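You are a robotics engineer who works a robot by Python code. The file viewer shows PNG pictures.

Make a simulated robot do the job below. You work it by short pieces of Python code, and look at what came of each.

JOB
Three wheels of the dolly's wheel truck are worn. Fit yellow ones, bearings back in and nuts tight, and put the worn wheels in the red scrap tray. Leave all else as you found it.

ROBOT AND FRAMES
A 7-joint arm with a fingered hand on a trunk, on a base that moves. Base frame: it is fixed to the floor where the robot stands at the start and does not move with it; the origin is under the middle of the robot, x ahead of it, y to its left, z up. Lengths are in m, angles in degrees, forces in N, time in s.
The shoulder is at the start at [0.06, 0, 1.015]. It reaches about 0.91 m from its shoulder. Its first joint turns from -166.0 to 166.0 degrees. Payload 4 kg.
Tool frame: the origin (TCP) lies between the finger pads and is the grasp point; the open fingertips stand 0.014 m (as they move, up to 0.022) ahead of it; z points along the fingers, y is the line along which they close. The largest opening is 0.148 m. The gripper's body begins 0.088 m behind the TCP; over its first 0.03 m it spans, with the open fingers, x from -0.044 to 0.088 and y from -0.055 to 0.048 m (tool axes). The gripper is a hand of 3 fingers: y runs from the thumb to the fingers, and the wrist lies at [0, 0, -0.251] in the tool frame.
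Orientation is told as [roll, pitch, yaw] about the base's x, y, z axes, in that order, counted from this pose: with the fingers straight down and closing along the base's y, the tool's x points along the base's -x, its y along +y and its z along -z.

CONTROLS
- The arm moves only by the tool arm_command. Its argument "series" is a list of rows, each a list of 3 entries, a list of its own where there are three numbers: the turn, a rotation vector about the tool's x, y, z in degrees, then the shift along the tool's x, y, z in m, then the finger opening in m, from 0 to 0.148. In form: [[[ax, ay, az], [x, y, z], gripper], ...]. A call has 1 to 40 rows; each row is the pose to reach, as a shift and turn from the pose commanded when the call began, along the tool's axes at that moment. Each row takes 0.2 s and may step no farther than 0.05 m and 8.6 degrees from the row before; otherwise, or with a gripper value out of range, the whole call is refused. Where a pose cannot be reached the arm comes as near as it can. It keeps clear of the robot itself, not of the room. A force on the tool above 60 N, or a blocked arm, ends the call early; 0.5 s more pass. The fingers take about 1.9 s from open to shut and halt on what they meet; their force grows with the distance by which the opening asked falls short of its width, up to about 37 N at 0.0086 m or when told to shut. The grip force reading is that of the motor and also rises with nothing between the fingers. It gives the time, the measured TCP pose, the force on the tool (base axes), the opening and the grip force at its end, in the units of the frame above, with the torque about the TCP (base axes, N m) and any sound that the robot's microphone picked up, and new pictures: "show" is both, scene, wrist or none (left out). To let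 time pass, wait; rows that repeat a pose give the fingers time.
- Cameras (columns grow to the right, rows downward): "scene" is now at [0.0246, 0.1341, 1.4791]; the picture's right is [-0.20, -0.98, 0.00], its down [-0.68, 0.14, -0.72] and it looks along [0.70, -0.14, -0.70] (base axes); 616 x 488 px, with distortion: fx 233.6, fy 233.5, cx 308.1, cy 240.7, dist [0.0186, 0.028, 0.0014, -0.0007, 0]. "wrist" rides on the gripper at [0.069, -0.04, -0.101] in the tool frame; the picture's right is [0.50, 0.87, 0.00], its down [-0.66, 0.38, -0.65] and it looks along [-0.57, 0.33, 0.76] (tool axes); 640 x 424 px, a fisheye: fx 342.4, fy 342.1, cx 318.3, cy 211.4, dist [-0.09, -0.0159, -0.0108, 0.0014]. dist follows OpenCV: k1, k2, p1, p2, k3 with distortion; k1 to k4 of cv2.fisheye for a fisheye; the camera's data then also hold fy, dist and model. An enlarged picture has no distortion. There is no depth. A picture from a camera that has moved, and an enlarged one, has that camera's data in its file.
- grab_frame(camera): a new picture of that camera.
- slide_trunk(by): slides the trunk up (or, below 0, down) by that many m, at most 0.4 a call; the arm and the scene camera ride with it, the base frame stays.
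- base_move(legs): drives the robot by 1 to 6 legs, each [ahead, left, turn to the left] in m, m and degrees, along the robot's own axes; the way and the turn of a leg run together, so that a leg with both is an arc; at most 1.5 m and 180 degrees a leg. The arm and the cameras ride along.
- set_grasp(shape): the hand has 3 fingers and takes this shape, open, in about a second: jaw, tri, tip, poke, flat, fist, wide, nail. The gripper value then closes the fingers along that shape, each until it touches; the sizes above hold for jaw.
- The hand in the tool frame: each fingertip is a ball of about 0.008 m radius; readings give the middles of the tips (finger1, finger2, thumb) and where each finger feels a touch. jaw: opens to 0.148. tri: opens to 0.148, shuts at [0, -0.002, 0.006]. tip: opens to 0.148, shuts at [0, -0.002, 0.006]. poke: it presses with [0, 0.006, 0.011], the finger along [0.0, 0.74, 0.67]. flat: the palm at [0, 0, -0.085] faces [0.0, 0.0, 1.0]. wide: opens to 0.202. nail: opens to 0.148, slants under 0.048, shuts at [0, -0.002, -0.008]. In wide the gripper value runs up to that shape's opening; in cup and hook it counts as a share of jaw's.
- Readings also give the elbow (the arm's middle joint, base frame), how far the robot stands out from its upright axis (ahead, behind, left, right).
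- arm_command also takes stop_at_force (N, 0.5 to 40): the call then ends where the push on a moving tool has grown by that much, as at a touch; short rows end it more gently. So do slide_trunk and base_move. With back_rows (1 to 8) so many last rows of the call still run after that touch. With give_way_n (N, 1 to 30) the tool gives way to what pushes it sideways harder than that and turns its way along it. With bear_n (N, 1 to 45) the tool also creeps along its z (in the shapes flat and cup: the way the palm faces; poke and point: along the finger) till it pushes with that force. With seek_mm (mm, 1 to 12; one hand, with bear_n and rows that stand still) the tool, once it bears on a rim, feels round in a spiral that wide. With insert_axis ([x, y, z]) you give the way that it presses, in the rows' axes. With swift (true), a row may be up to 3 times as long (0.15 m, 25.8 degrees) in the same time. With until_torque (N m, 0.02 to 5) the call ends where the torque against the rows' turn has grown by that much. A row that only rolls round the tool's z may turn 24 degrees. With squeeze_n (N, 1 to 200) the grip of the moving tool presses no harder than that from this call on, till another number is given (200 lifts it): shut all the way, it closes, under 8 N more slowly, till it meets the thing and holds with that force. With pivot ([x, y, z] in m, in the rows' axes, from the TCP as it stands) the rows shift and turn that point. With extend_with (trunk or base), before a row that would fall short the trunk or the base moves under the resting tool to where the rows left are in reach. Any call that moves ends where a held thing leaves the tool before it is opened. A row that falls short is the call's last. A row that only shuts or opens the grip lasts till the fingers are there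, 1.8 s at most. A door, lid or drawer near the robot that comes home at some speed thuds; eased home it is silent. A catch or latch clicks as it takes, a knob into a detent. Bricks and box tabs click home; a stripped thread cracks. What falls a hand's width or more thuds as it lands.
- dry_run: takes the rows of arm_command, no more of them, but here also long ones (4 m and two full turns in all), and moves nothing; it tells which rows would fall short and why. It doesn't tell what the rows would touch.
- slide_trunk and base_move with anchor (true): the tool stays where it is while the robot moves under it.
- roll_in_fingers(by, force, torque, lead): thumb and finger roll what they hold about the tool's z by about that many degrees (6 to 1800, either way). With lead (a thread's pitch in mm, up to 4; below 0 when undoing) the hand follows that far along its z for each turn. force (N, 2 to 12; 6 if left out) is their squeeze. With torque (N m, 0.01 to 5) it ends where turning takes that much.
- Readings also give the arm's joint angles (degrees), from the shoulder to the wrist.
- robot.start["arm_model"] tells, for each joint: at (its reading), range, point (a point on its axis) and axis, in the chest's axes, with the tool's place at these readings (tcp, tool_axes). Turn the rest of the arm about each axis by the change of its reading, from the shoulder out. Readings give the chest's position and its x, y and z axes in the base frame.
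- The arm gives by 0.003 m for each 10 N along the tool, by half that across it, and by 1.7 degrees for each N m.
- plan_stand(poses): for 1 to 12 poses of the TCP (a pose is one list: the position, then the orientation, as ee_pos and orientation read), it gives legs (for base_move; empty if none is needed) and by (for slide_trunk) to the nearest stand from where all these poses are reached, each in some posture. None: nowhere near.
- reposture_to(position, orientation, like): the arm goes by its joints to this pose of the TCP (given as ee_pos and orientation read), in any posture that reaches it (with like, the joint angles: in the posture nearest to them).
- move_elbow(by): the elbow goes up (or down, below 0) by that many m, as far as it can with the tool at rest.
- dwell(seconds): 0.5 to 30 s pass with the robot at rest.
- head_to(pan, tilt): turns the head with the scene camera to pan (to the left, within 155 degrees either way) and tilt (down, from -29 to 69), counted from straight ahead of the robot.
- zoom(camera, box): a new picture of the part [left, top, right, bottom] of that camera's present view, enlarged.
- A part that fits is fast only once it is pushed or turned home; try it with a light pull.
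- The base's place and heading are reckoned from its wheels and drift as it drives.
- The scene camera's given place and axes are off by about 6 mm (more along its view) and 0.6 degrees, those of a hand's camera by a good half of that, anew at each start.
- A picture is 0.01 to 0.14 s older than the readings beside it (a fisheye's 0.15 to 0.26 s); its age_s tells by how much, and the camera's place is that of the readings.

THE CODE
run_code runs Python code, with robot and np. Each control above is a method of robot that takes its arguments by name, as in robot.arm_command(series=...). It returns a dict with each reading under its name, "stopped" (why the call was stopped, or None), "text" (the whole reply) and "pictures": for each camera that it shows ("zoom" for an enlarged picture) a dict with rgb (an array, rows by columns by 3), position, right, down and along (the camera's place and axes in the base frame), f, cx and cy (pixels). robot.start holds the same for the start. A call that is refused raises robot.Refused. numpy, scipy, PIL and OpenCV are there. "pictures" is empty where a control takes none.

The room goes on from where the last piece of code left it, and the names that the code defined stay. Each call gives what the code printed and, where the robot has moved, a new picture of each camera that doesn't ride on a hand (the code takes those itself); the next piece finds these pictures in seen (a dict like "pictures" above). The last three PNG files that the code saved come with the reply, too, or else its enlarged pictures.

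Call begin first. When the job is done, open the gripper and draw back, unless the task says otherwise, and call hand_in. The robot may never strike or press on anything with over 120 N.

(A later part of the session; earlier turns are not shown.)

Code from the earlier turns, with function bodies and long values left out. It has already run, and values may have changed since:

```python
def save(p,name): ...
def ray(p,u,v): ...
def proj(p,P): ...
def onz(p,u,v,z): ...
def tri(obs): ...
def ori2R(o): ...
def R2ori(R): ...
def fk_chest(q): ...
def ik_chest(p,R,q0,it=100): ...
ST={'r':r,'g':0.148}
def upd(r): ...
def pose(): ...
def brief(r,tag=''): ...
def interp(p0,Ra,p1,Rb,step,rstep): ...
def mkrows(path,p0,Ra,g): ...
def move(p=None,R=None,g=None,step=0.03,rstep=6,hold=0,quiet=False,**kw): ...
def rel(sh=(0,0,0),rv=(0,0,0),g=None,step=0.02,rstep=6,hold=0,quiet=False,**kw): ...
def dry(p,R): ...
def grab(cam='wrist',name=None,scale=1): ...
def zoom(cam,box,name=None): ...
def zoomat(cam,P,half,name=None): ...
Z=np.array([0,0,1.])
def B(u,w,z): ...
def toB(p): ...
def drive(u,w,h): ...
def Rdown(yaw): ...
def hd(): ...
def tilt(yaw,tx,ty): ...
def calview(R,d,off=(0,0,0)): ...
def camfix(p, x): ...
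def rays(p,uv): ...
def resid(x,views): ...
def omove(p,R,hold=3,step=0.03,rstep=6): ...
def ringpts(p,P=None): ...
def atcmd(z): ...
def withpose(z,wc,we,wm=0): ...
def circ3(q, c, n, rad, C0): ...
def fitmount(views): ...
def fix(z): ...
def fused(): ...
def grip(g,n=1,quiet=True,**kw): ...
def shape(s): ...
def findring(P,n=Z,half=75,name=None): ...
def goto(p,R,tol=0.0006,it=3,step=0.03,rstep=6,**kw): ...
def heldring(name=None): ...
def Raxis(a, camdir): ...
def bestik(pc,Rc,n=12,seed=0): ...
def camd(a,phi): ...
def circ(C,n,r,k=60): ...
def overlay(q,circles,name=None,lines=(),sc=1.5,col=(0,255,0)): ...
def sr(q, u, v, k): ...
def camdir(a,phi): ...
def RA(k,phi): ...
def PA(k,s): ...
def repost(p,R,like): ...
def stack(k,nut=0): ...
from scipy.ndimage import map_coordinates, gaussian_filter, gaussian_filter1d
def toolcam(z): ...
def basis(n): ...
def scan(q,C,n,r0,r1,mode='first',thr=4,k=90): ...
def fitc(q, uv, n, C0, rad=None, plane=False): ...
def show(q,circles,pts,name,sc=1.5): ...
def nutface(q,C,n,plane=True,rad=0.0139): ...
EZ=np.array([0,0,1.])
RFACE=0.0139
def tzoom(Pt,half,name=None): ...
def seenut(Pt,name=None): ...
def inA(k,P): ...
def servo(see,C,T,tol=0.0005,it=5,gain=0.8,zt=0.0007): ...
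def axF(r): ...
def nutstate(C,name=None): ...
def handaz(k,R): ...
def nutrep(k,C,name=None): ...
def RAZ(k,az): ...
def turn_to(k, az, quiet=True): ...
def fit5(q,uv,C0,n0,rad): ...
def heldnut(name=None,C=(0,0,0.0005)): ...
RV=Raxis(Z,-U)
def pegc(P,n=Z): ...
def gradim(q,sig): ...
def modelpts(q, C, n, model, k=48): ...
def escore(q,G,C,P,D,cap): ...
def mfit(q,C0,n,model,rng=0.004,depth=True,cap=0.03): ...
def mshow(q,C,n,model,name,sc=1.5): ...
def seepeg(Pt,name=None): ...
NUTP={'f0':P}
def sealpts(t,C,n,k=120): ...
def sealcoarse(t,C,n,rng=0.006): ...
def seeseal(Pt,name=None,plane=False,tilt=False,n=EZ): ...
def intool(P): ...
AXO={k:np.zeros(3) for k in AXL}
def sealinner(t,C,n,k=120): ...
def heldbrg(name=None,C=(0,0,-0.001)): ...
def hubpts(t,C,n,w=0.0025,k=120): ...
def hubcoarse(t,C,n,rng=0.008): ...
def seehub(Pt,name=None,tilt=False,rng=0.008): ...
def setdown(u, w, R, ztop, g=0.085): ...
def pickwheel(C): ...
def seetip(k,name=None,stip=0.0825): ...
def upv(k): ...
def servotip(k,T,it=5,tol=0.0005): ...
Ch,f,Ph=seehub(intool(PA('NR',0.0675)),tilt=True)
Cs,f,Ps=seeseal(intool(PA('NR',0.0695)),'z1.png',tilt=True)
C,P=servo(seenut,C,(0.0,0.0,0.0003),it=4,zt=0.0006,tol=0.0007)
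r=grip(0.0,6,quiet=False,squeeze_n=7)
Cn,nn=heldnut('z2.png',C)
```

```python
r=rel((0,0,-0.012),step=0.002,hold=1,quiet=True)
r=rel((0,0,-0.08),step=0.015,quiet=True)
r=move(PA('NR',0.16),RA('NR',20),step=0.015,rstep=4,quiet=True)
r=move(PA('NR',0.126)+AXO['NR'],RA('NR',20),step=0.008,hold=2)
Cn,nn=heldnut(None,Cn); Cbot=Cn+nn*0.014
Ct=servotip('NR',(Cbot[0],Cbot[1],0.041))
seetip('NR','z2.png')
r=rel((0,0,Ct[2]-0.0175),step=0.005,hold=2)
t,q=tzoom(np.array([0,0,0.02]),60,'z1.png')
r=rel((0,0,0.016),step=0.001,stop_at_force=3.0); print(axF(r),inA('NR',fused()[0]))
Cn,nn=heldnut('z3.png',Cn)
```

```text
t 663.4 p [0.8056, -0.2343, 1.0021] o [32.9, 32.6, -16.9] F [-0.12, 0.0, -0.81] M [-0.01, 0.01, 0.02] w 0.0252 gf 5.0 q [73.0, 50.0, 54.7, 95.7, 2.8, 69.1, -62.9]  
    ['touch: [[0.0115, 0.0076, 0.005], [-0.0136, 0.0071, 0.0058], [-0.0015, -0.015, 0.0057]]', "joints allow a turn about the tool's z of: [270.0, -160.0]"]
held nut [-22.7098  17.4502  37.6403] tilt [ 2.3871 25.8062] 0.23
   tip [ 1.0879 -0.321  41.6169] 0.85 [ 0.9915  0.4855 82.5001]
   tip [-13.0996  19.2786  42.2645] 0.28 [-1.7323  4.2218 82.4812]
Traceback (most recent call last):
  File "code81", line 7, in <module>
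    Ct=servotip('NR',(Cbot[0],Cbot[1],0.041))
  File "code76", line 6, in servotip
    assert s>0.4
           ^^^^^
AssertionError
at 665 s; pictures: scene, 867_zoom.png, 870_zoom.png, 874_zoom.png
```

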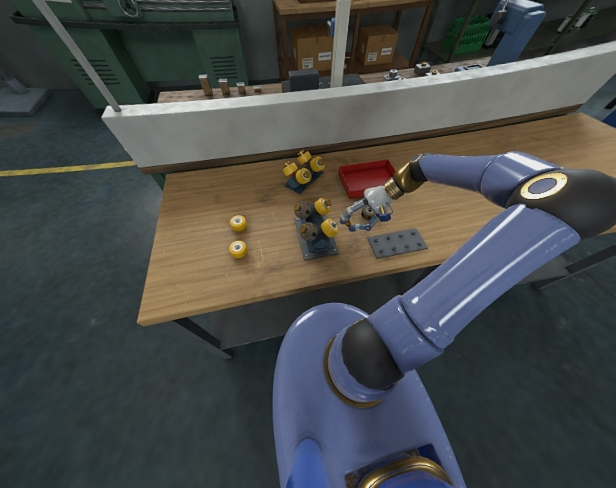

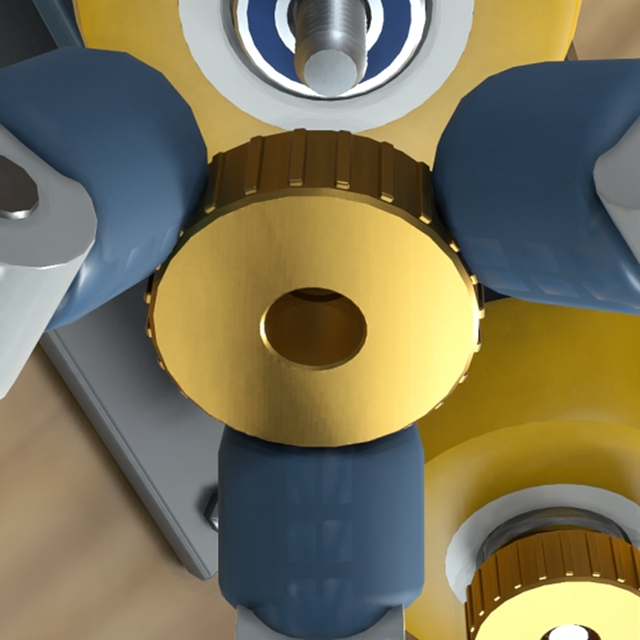

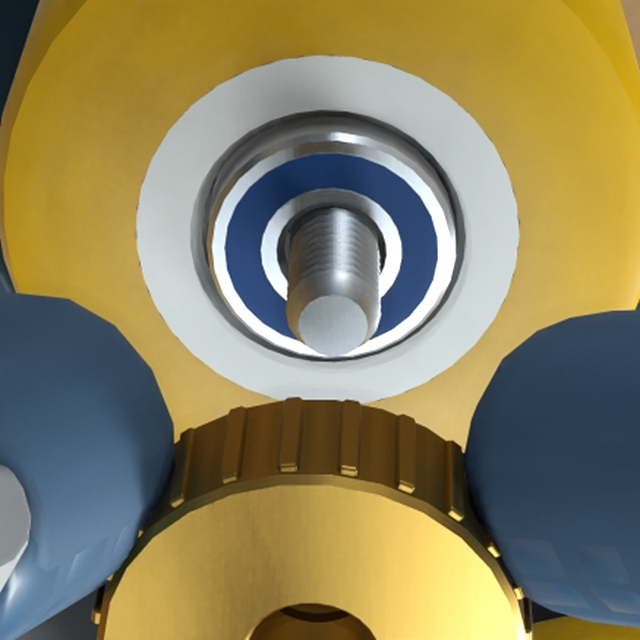

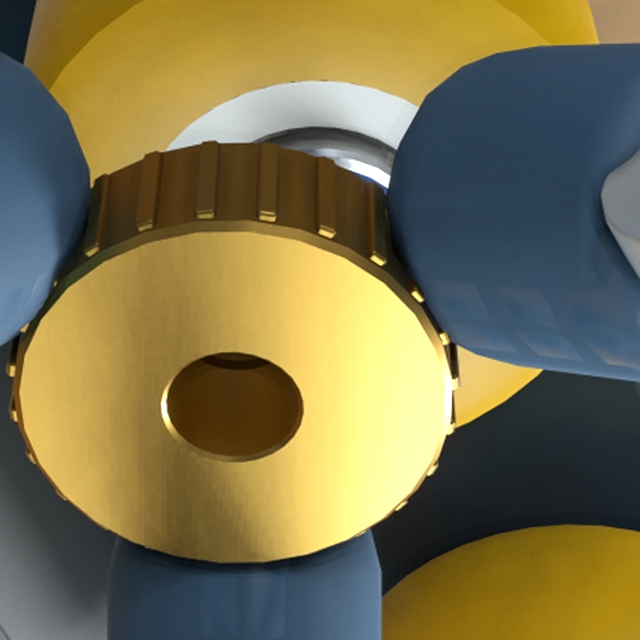

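```python
NUTM=[(0,0.0139,0,360),(0,0.00455,0,360)]
def nutfit(t,C0,rng=0.003,tilt=False):
    C,s=mfit(t,np.array(C0,float),EZ,NUTM,rng=rng,depth=True,cap=0.06); n=EZ; C1=C.copy()
    for it in range(2):
        uv=scan(t,C,n,0.0131,0.0146,'first',6.0,k=150)
        if tilt: C,n,f=fit5(t,uv,C,n,RFACE)
        else: C,r_,f=fitc(t,uv,n,C,RFACE,False)
    if np.linalg.norm(C-C1)>0.003: f=0.0
    return C,n,f,uv,C1
def seenut(Pt,name=None,rng=0.004):
    t,q=tzoom(Pt,70); C,n,f,uv,C1=nutfit(t,Pt,rng)
    if name: show(t,[(C,n,RFACE),(C,n,0.00455)],uv,name)
    return C,f,q['tp']+q['tR']@C
def heldnut(name=None,C=(0,0,0.0005)):
    t,q=tzoom(C,70); C,n,f,uv,C1=nutfit(t,C,0.002,True)
    if name: show(t,[(C,n,RFACE),(C,n,0.00455)],uv,name)
    print('held nut',C*1000,'tilt',np.degrees(n[:2]),round(f,2),'coarse',C1*1000); assert f>0.4 and np.linalg.norm(C)<0.004
    return C,n
def servo(see,C,T,tol=0.0005,it=5,gain=0.8,zt=0.0007,lim=0.012):
    T=np.array(T,float)
    for k in range(it+1):
        Cp=np.array(C,float); C,f,P=see(C); e=C-T; print('   see',C*1000,round(f,2))
        assert f>0.35,'poor fit'
        assert np.linalg.norm(C-Cp)<lim and np.linalg.norm(e[:2])<lim,'jump'
        if (np.linalg.norm(e[:2])<tol and abs(e[2])<zt) or k==it: break
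        d=e*(gain if np.linalg.norm(e)<0.003 else 1.0)
        rel(d,step=0.005,hold=2,quiet=True); C=C-d
    return C,P
r=move(PA('NR',0.126)+AXO['NR'],RA('NR',20),step=0.008,hold=2)
Cn,nn=heldnut('z1.png')
```

```text
t 666.4 p [0.8064, -0.2352, 1.0027] o [32.9, 32.6, -16.9] F [0.21, 0.2, -0.78] M [-0.03, 0.0, -0.01] w 0.0246 gf 4.7 q [72.9, 49.7, 54.5, 95.5, 3.1, 69.5, -63.0]  
    ['touch: [[0.0113, 0.0081, 0.0057], [-0.014, 0.0067, 0.0066], [-0.0003, -0.0145, 0.0061]]', "joints allow a turn about the tool's z of: [270.0, -160.0]"]
held nut [-1.0393  0.4876  0.5621] tilt [0.64   0.6664] 0.98 coarse [-1.0612  0.4782  0.5333]
at 666 s; pictures: scene, z1.png
```

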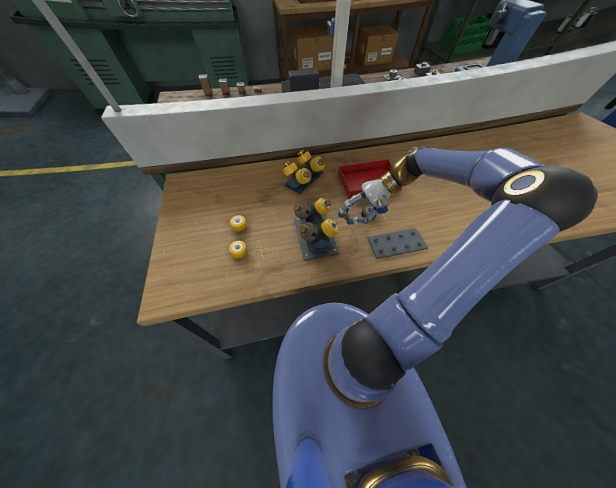

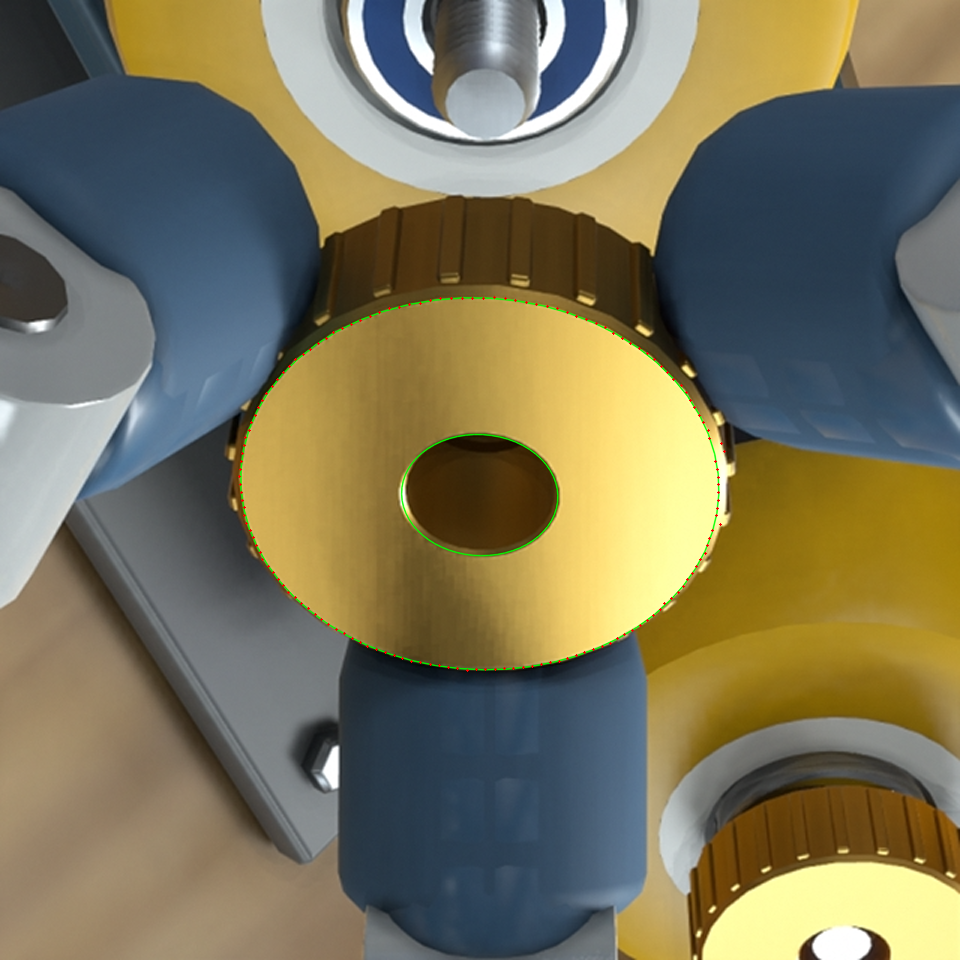

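```python
def approach(see,Txy,zend,dz=0.004,gain=0.7,minfit=0.35):
    # corrects sideways while always advancing, so that the joints' play stays on one side
    Txy=np.array(Txy[:2],float)
    for i in range(12):
        C,s,P=see(); e=C[:2]-Txy; print('   appr',C*1000,'err',e*1000,round(s,2))
        assert s>minfit and np.linalg.norm(e)<0.006
        if C[2]<zend+0.0015: return C,e
        rel(np.r_[e*(1.0 if np.linalg.norm(e)>0.002 else gain),min(dz,C[2]-zend)],step=0.003,hold=2,quiet=True)
    raise RuntimeError
rel((0,0,-0.012),step=0.006,quiet=True); rel((0,0,0.003),step=0.003,hold=2,quiet=True)
Cbot=Cn+nn*0.014
Ct,e=approach(lambda:seetip('NR'),Cbot,0.039)
r=rel(np.r_[e*0.7,Ct[2]-0.0175],step=0.004,hold=2)
t,q=tzoom(np.array([0,0,0.02]),60,'z1.png')
r=rel((0,0,0.016),step=0.001,stop_at_force=3.5); print(axF(r),inA('NR',fused()[0]))
Cn,nn=heldnut('z3.png',Cn)
```

```text
appr [-1.7755  1.0541 53.4801] err [-0.8927  0.4036] 0.75
   appr [ 0.5201  0.2064 49.0461] err [ 1.403  -0.4441] 0.88
   appr [-0.7251  0.8441 46.1062] err [0.1577 0.1936] 0.89
   appr [-0.3049  1.1011 40.0098] err [0.5779 0.4506] 0.84
 t 672.8 p [0.7979, -0.2187, 0.9878] o [32.8, 32.8, -16.6] F [0.03, -0.03, -0.77] M [0.01, -0.02, -0.02] w 0.024 gf 4.7 q [71.7, 50.2, 54.0, 98.5, 3.1, 65.7, -62.9]  
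    ['touch: [[0.0109, 0.0081, 0.0062], [-0.0139, 0.007, 0.0061], [-0.001, -0.0141, 0.0064]]', "joints allow a turn about the tool's z of: [270.0, -160.0]"]
 t 676.4 p [0.7945, -0.2109, 0.9772] o [32.7, 32.7, -16.6] F [1.4, -1.4, -1.2] M [0.01, -0.06, 0.04] w 0.0257 gf 7.1 q [71.0, 50.7, 53.6, 99.9, 3.0, 63.5, -63.0] STOP stopped in row 15: the force on the tool changed by as much as was asked; the commanded pose now lies on the row's line, as far along as the tool got
    ['touch: [[0.011, 0.0073, 0.0048], [-0.0143, 0.0067, 0.0054], [-0.0016, -0.0149, 0.0065]]', "joints allow a turn about the tool's z of: [270.0, -160.0]", "stopped in row 15: the force on the tool changed by as much as was asked; the commanded pose now lies on the row's line, as far along as the tool got"]
(array([-2.1139, -0.8297, -0.4507]), array([-0.0009, -0.02  , -0.07  ])) [ 0.963   0.6155 88.8498]
held nut [-1.2356  0.2007  0.0577] tilt [-0.1108  0.1153] 0.97 coarse [-1.0886  0.084  -0.2372]
at 676 s; pictures: scene, z1.png, z3.png
```

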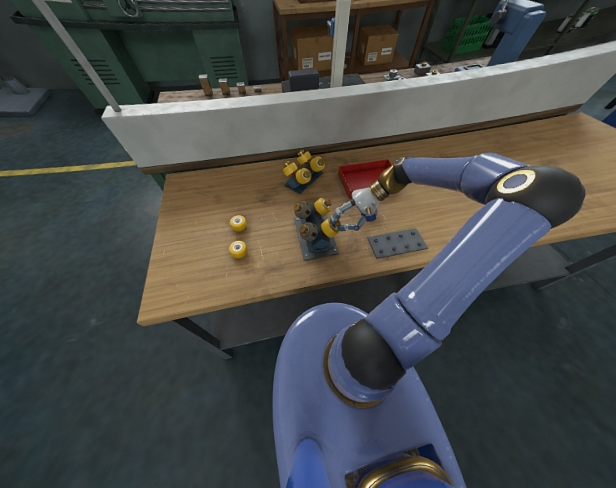

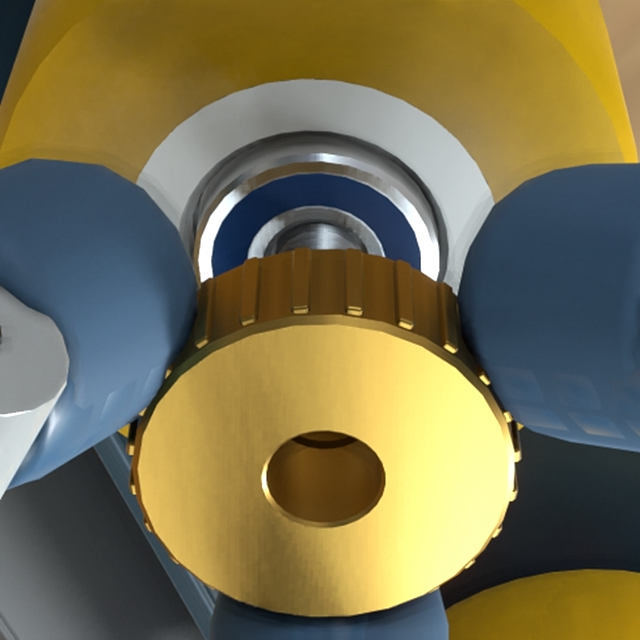

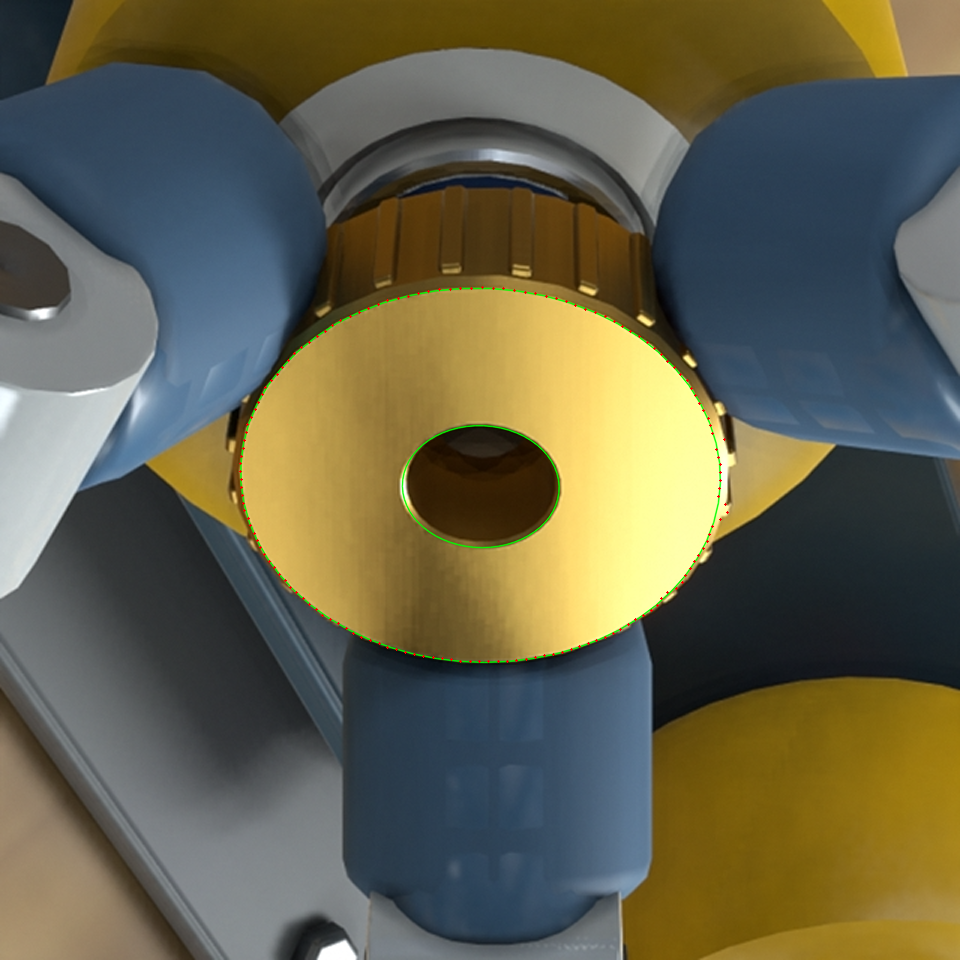

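```python
r=rel((-0.001,0,0.0008),hold=2); print(axF(r))
r=upd(robot.roll_in_fingers(by=720,force=6,lead=1.25)); brief(r); print(r['fingertips']); ST['g']=0.036
C,f,P=seenut(np.array([0,0,0.0]),'z1.png'); print(C*1000,f,inA('NR',P),handaz('NR',pose()[1]))
```

```text
t 677.4 p [0.7929, -0.2113, 0.9771] o [32.8, 32.8, -16.6] F [0.4, -2.15, 1.71] M [-0.02, 0.02, 0.02] w 0.0264 gf 7.0 q [70.9, 50.8, 53.6, 99.9, 3.0, 63.5, -62.9]  
    ['touch: [[0.0115, 0.0083, 0.0043], [-0.0132, 0.0073, 0.0055], [-0.0012, -0.0138, 0.0057]]', "joints allow a turn about the tool's z of: [270.0, -160.0]"]
(array([ 0.0878, -0.5645, -2.7167]), array([0.0317, 0.0131, 0.0045]))
 t 717.3 p [0.7939, -0.2074, 0.9747] o [-32.4, -33.2, 162.5] F [-0.12, -0.18, -0.13] M [-0.04, 0.0, 0.02] w 0.0358 gf 0.0 q [30.0, 37.4, -4.4, 100.1, 41.3, 75.4, 86.1]  
    ['fingers rolled: 720.0', 'strokes: 5']
[[0.0214, 0.0131, 0.0059], [-0.023, 0.0127, 0.0068], [-0.0001, -0.0264, 0.007]]
[ 0.2377  0.5926 -1.6069] 0.8601398601398601 [ 0.962   0.3504 86.4139] 50.7336097985554
at 717 s; pictures: scene, z1.png
```

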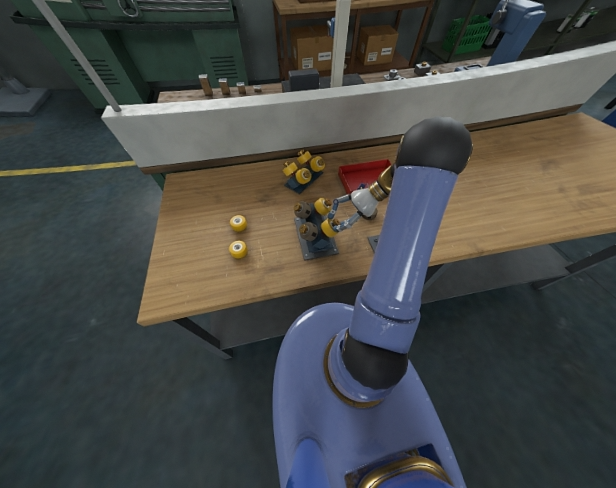

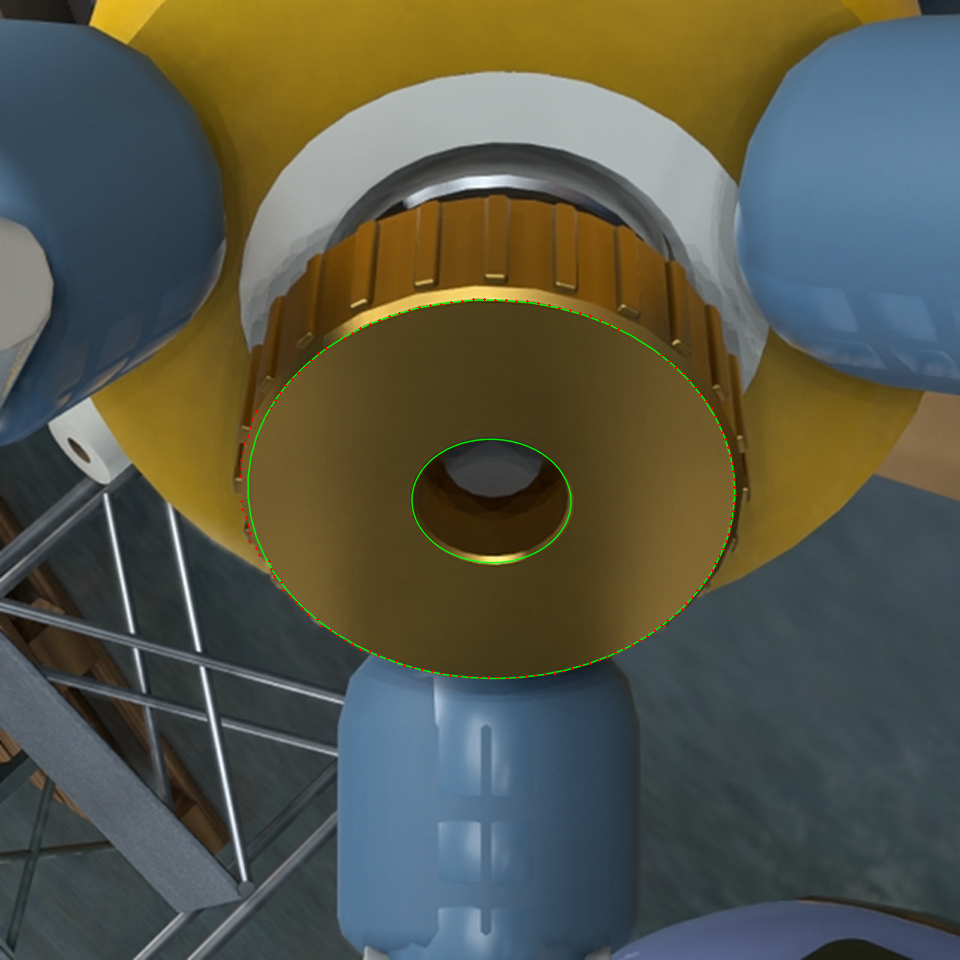

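```python
grip(0.044,2)
r=rel((0,0,-0.0015),(0,0,-90),rstep=12,quiet=True); r=rel((0,0,0),(0,0,-90),rstep=12,hold=2,quiet=True)
C,P=servo(seenut,np.array([0,0,0.0]),(0,0.0,0.0003),it=3)
grip(0.036,2)
r=upd(robot.roll_in_fingers(by=1080,force=6,lead=1.25,torque=0.12)); brief(r); print(r['fingertips']); ST['g']=0.036
C=nutrep('NR',np.array([0,0,0.0]),'z1.png')
```

```text
see [-0.1665  0.1867  0.2687] 0.98
 t 773.3 p [0.793, -0.2083, 0.9723] o [14.3, -42.8, 92.1] F [0.43, -0.29, 0.46] M [0.02, -0.01, -0.01] w 0.0333 gf 0.1 q [18.9, 38.6, -19.2, 100.7, 48.3, 79.6, 135.4] STOP the twist at the wrist rose to the torque asked for
    ['touch: [-, [-0.0195, 0.0139, 0.0152], -]', 'fingers rolled: 774.0', 'strokes: 6', 'stopped: the twist at the wrist rose to the torque asked for']
[[0.0207, 0.0116, 0.006], [-0.0219, 0.01, 0.0052], [0.0004, -0.0243, 0.0059]]
nut tool [-0.9163  0.1305 -0.8639] 0.73 axle [ 0.7708 -0.303  84.5916] hand az 105.4 rib 11.2 tip depth (np.float64(1.53), np.float64(2.84), 0.93)
at 773 s; pictures: scene, z1.png
```

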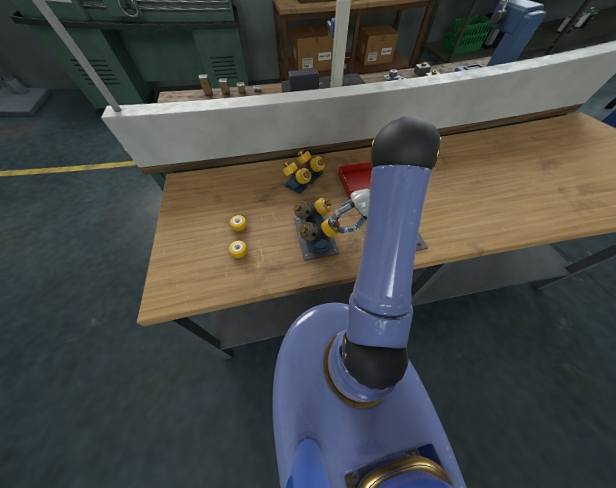

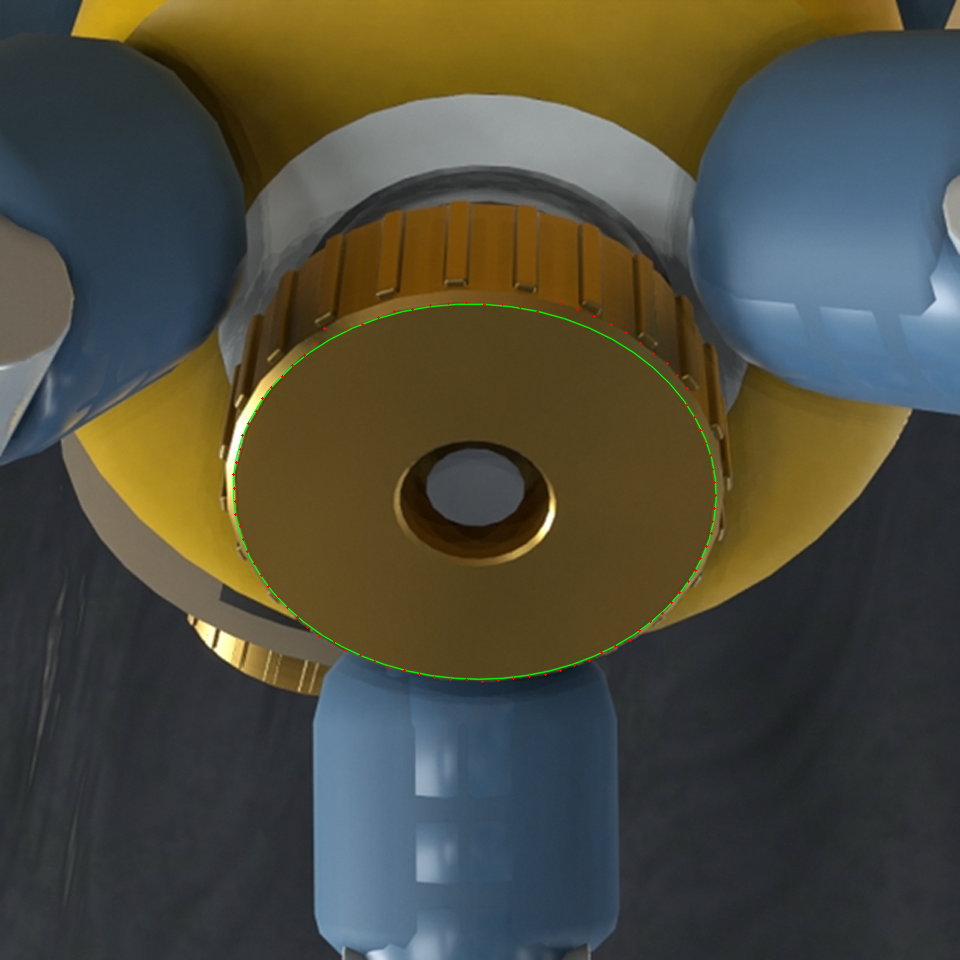

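```python
grip(0.046,2)
r=rel((0,0,-0.05),step=0.01,quiet=True)
r=rel((0,0,0),(0,0,-100),rstep=12,quiet=True); r=rel((0,0,0),(0,0,-95),rstep=12)
r=move(B(0.65,-0.44,1.08),RV,quiet=True)
r=move(PA('NL',0.15),RA('NL',60))
r=move(PA('NL',0.115),RA('NL',60),hold=2,step=0.012)
C,f,P=seenut(intool(PA('NL',0.084)),'z1.png'); print(C*1000,f,inA('NL',P),handaz('NL',pose()[1]))
```

```text
t 780.0 p [0.8074, -0.2419, 1.0093] o [0.0, 44.5, -67.4] F [-0.7, -0.6, -0.2] M [0.01, -0.02, 0.0] w 0.0454 gf 0.1 q [47.7, 36.6, 14.7, 95.1, 29.3, 76.6, -44.7]  
    ["joints allow a turn about the tool's z of: [230.0, -200.0]"]
 t 786.1 p [0.7272, -0.0572, 1.0192] o [-41.0, 20.8, 45.6] F [0.1, 0.5, -1.5] M [0.02, -0.04, 0.01] w 0.0454 gf 0.1 q [-11.4, 37.6, 27.8, 95.3, -48.4, 89.9, -60.8]  
    ["joints allow a turn about the tool's z of: [320.0, -120.0]"]
 t 787.2 p [0.7367, -0.0797, 0.9942] o [-41.1, 20.7, 45.5] F [-0.04, -0.21, -0.36] M [0.0, 0.03, 0.02] w 0.0454 gf 0.0 q [-8.1, 38.4, 28.1, 99.5, -50.9, 85.7, -59.0]  
    ["joints allow a turn about the tool's z of: [320.0, -120.0]"]
[-0.2783 -0.9692 30.7257] 0.821917808219178 [-0.2792  0.1318 83.1114] 150.04555886663462
at 787 s; pictures: scene, z1.png
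```

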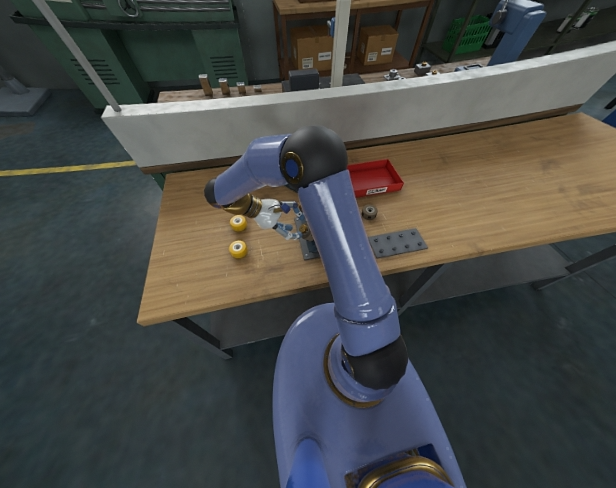

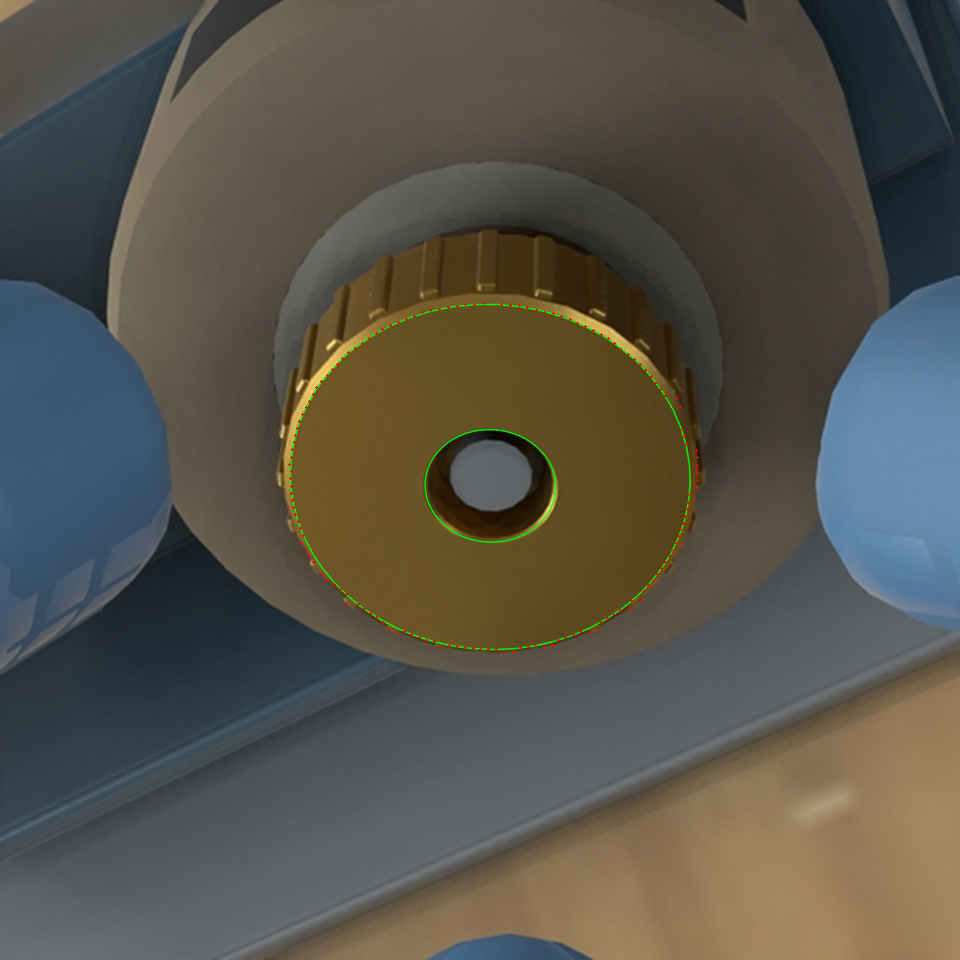

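```python
def nutrep(k,C,name=None):
    t,q=tzoom(C,70); C,n,f,uv,C1=nutfit(t,C,0.003); R=q['tR']; P=q['tp']+R@C
    g=t['rgb'].astype(float).mean(2); az=np.radians(np.arange(-75,15,0.25)); prof=[]
    for dz,rad in [(0.0008,0.0147),(0.001,0.0148),(0.0012,0.0149)]:
        Pp=C+np.c_[rad*np.cos(az),rad*np.sin(az),np.full(len(az),dz)]; p=proj(t,Pp); prof.append(map_coordinates(g,[p[:,1],p[:,0]],order=1))
    pr=np.mean(prof,0); pr=np.abs(pr-gaussian_filter1d(pr,40)); pr-=pr.mean(); ph=np.degrees(np.angle((pr*np.exp(24j*az)).sum()))/24
    best=(-1,0); G=gradim(t,1.0)
    for dep in np.arange(0.0,0.004,0.00004):
        Pm,D=modelpts(t,C+EZ*dep,EZ,[(0,0.00285,0,360)],90); s=escore(t,G,C+EZ*dep,Pm,D,0.15)
        if s>best[0]: best=(s,dep)
    if name: show(t,[(C,EZ,RFACE),(C+EZ*best[1],EZ,0.00285)],[],name)
    print('nut tool',C*1000,round(f,2),'axle',inA(k,P),'hand az',round(handaz(k,R),1),'rib',round((ph+handaz(k,R))%15,1),'tip depth',round(best[1]*1000,2),round(best[0],2)); return C
r=rel((0,0,0),(0,0,60),rstep=12,hold=2,quiet=True)
C,P=servo(seenut,intool(PA('NL',0.084)),(0,0.0,0.010),it=1)
C,P=servo(seenut,C,(0,0.0,-0.0002),it=4)
C=nutrep('NL',C)
for tq in [0.25,0.35,0.45,0.55,0.7]:
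    grip(0.036,2)
    r=upd(robot.roll_in_fingers(by=-40,force=12,torque=tq,lead=-1.25)); brief(r,str(tq)); ST['g']=0.036
    C=nutrep('NL',C,'z1.png')
    if not r['stopped']: break
    grip(0.042,2); C,P=servo(seenut,C,(0,0.0,-0.0002),it=2,tol=0.0007)
```

```text
see [-1.1752 -0.6042 31.3176] 0.88
   see [-0.2037 -0.6805 11.1799] 0.97
   see [-0.1774 -0.6801 11.1342] 0.97
   see [-0.0827  0.3597 -0.3081] 0.97
nut tool [-0.0846  0.3617 -0.3104] 0.96 axle [ 0.8491 -0.4987 83.4533] hand az -150.0 rib 0.2 tip depth 1.52 1.0
0.25 t 807.6 p [0.7462, -0.1013, 0.9725] o [-42.4, 17.4, 41.6] F [-0.19, 0.12, 0.53] M [0.0, -0.01, 0.01] w 0.0331 gf 0.0 q [-10.4, 38.0, 21.1, 102.8, -50.4, 79.3, -54.8] STOP the twist at the wrist rose to the torque asked for
    ['fingers rolled: -39.0', 'strokes: 2', 'stopped: the twist at the wrist rose to the torque asked for']
nut tool [-0.5753  0.5188 -1.0713] 0.85 axle [ 0.2454  0.4563 83.2065] hand az 155.0 rib 12.9 tip depth 1.56 1.0
   see [-0.5389  0.5063 -0.3377] 0.85
   see [-0.1679 -0.3867 -0.9109] 0.83
   see [ 0.2363  0.5864 -0.2829] 0.87
0.35 t 818.7 p [0.75, -0.0993, 0.9737] o [-23.1, 39.9, 79.8] F [0.3, 1.1, -1.63] M [0.01, 0.0, -0.01] w 0.0353 gf 0.1 q [-9.5, 38.3, 22.1, 102.1, -50.9, 80.0, -95.0]  
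    ['fingers rolled: -40.0', 'strokes: 1']
nut tool [-0.0613  3.1241 -0.1987] 0.92 axle [ 1.3276  0.1135 83.2321] hand az 115.0 rib 14.2 tip depth 1.68 0.98
at 819 s; pictures: scene, z1.png
```

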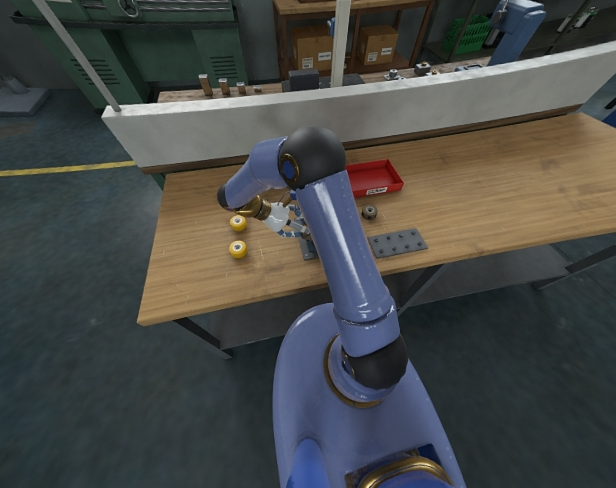

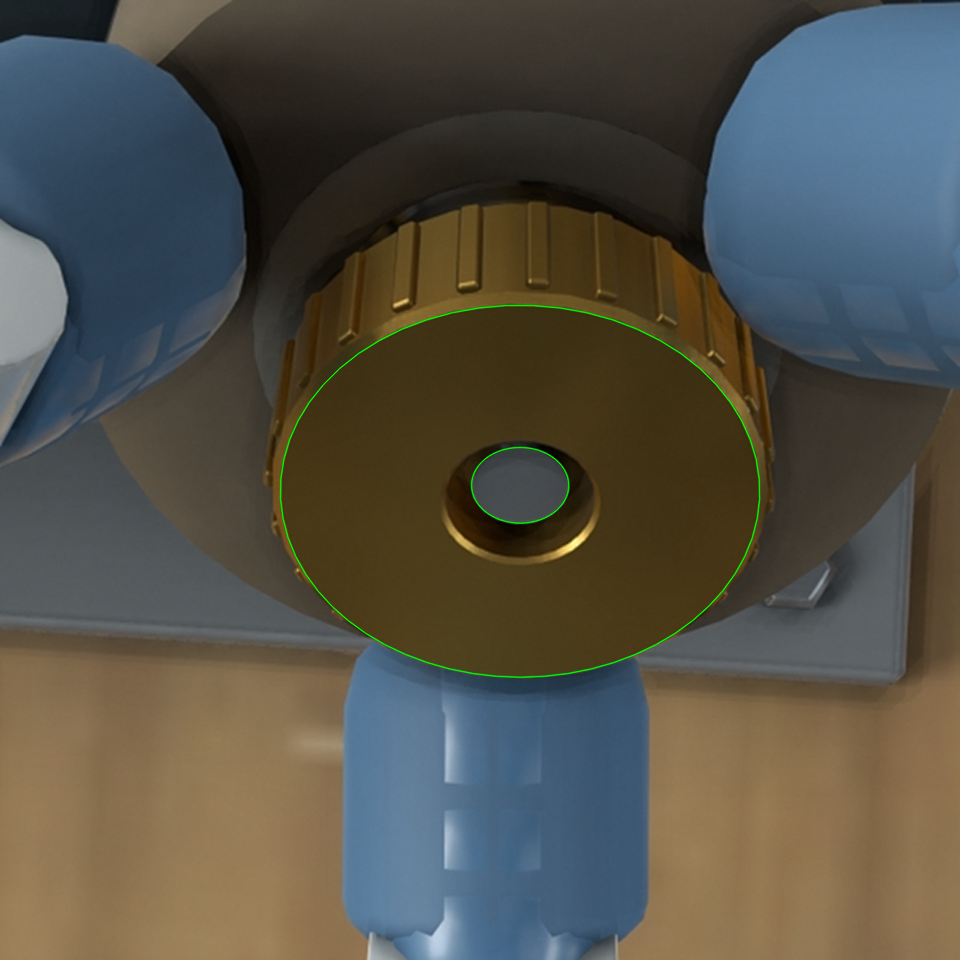

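```python
def setwrist(q7):
    # turn the open hand about its axis so that the last joint comes near q7
    for i in range(2):
        d=(q7-ST['r']['joint angles'][6])*1.2
        if abs(d)<15: break
        while abs(d)>1:
            s=float(np.clip(d,-120,120)); r=rel((0,0,0),(0,0,s),rstep=12,quiet=True); d-=s
    return upd(robot.dwell(seconds=0.5))
def unscrew(k,by,q7=40):
    grip(0.044,2); rel((0,0,-0.002),quiet=True); setwrist(q7)
    C,P=servo(seenut,np.array([0,0,0.002]),(0,0.0,0.0003),it=4); print(inA(k,P))
    grip(0.036,2)
    r=upd(robot.roll_in_fingers(by=-by,force=6,lead=-1.25)); brief(r)
    ST['g']=0.0 if r['stopped'] and 'come off' in r['stopped'] else 0.036
    return r
r=unscrew('NL',900)
C,f,P=seenut(np.zeros(3),'z1.png'); print(C*1000,f,inA('NL',P))
```

```text
see [ 1.3629 -2.107   0.9218] 0.86
   see [ 0.3747 -0.3403  1.0687] 0.89
   see [ 0.8347 -0.1553  0.2757] 0.86
   see [0.0051 0.4897 0.2547] 0.85
[ 1.3013  0.8436 83.0328]
 t 890.9 p [0.745, -0.0969, 0.9764] o [13.6, 43.8, 131.8] F [-0.17, -0.5, -0.11] M [0.02, 0.0, 0.01] w 0.0325 gf 0.0 q [-10.2, 38.6, 22.0, 101.4, -50.1, 81.1, -133.3]  
    ['fingers rolled: -900.0', 'strokes: 6']
[-0.0823  0.6176  0.2521] 0.8014184397163121 [ 0.4733  0.303  87.3989]
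at 891 s; pictures: scene, z1.png
```

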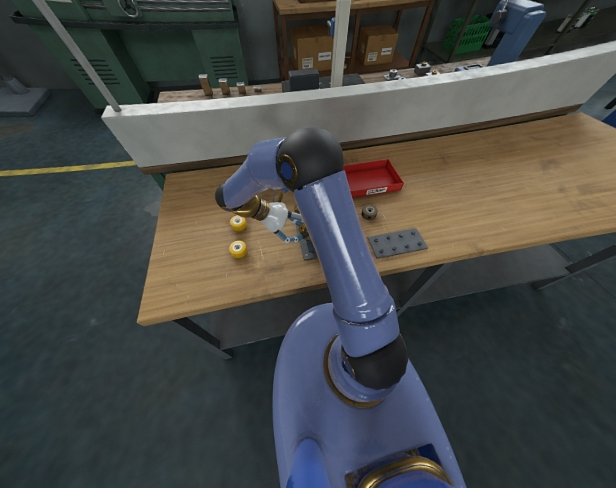

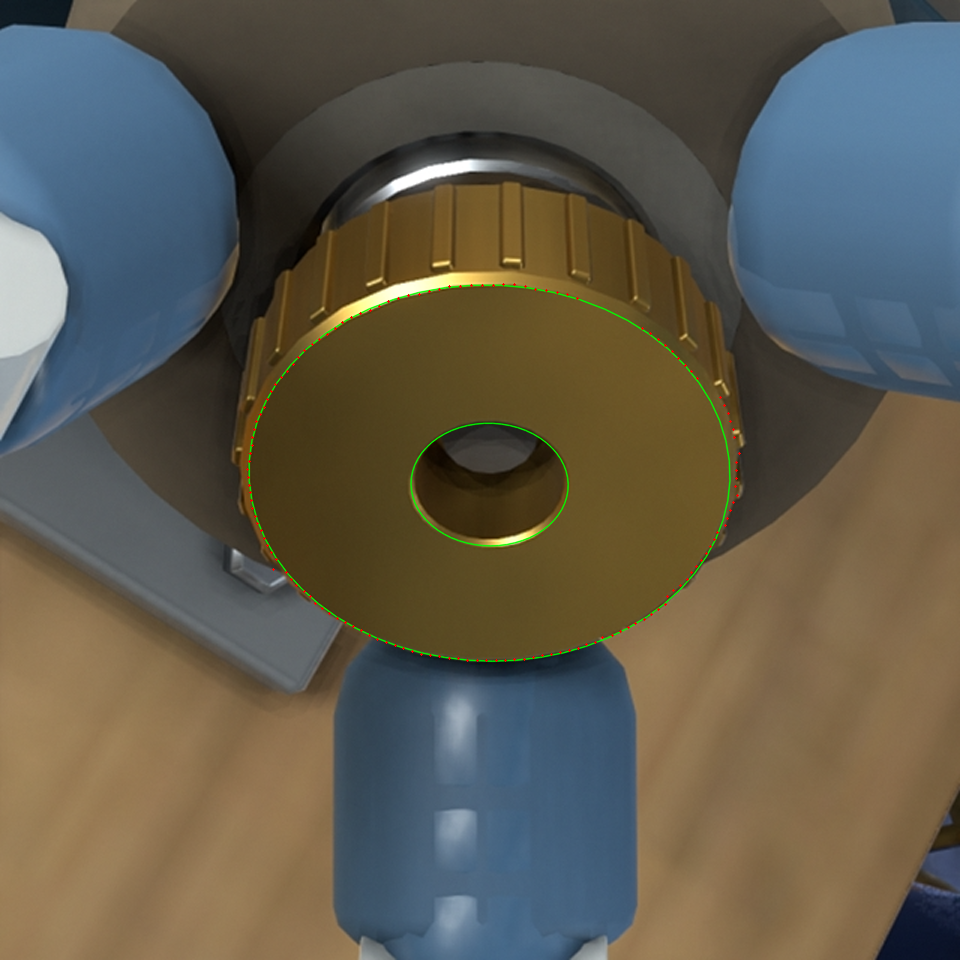

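```python
r=unscrew('NL',900)
assert ST['g']==0.0
r=rel((0,0,-0.008),step=0.002,hold=1,squeeze_n=7)
r=rel((0,0,-0.04),step=0.01,hold=2)
Cn,nn=heldnut('z1.png'); print(handaz('NL',pose()[1]))
```

```text
see [0.1548 1.1612 2.9426] 0.79
   see [ 0.4001 -0.6853 -0.5655] 0.73
   see [0.0255 0.2362 1.2007] 0.76
   see [-0.0547 -0.8864 -0.6064] 0.75
   see [0.2147 0.2944 0.1773] 0.75
[ 1.4372  0.2497 86.6677]
 t 937.7 p [0.7447, -0.0927, 0.9796] o [32.9, 32.7, 163.5] F [0.2, 0.2, -0.9] M [0.02, 0.0, 0.01] w 0.0259 gf 3.8 q [-8.1, 38.5, 25.4, 101.4, -51.3, 82.3, -159.5] STOP it has come off its thread and is still held
    ['touch: [[0.0115, 0.0072, 0.0062], [-0.0126, 0.0077, 0.0046], [-0.001, -0.0147, 0.006]]', 'fingers rolled: -570.0', 'strokes: 4', 'stopped: it has come off its thread and is still held']
 t 938.9 p [0.7403, -0.0886, 0.9857] o [32.9, 32.7, 163.5] F [0.0, 0.2, 0.1] M [0.0, 0.0, -0.01] w 0.0255 gf 5.5 q [-8.6, 38.3, 25.7, 100.8, -50.7, 83.3, -159.7]  
    ['touch: [[0.0116, 0.007, 0.007], [-0.0125, 0.0064, 0.0066], [-0.0009, -0.0149, 0.0056]]', "joints allow a turn about the tool's z of: [360.0, -20.0]"]
 t 940.1 p [0.7292, -0.0613, 1.0151] o [32.8, 32.6, 163.5] F [-0.25, -0.71, -0.11] M [-0.02, 0.04, -0.03] w 0.0256 gf 5.0 q [-11.1, 37.4, 27.1, 96.1, -48.4, 88.7, -161.3]  
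    ['touch: [[0.0112, 0.0065, 0.0059], [-0.0111, 0.0068, 0.0052], [-0.0002, -0.0146, 0.0058]]', "joints allow a turn about the tool's z of: [360.0, -10.0]"]
held nut [ 0.2476 -0.4674 -0.6162] tilt [-0.9737  1.4439] 0.78 coarse [-0.0886 -0.1775  0.3322]
49.703011040202526
at 940 s; pictures: scene, z1.png
```

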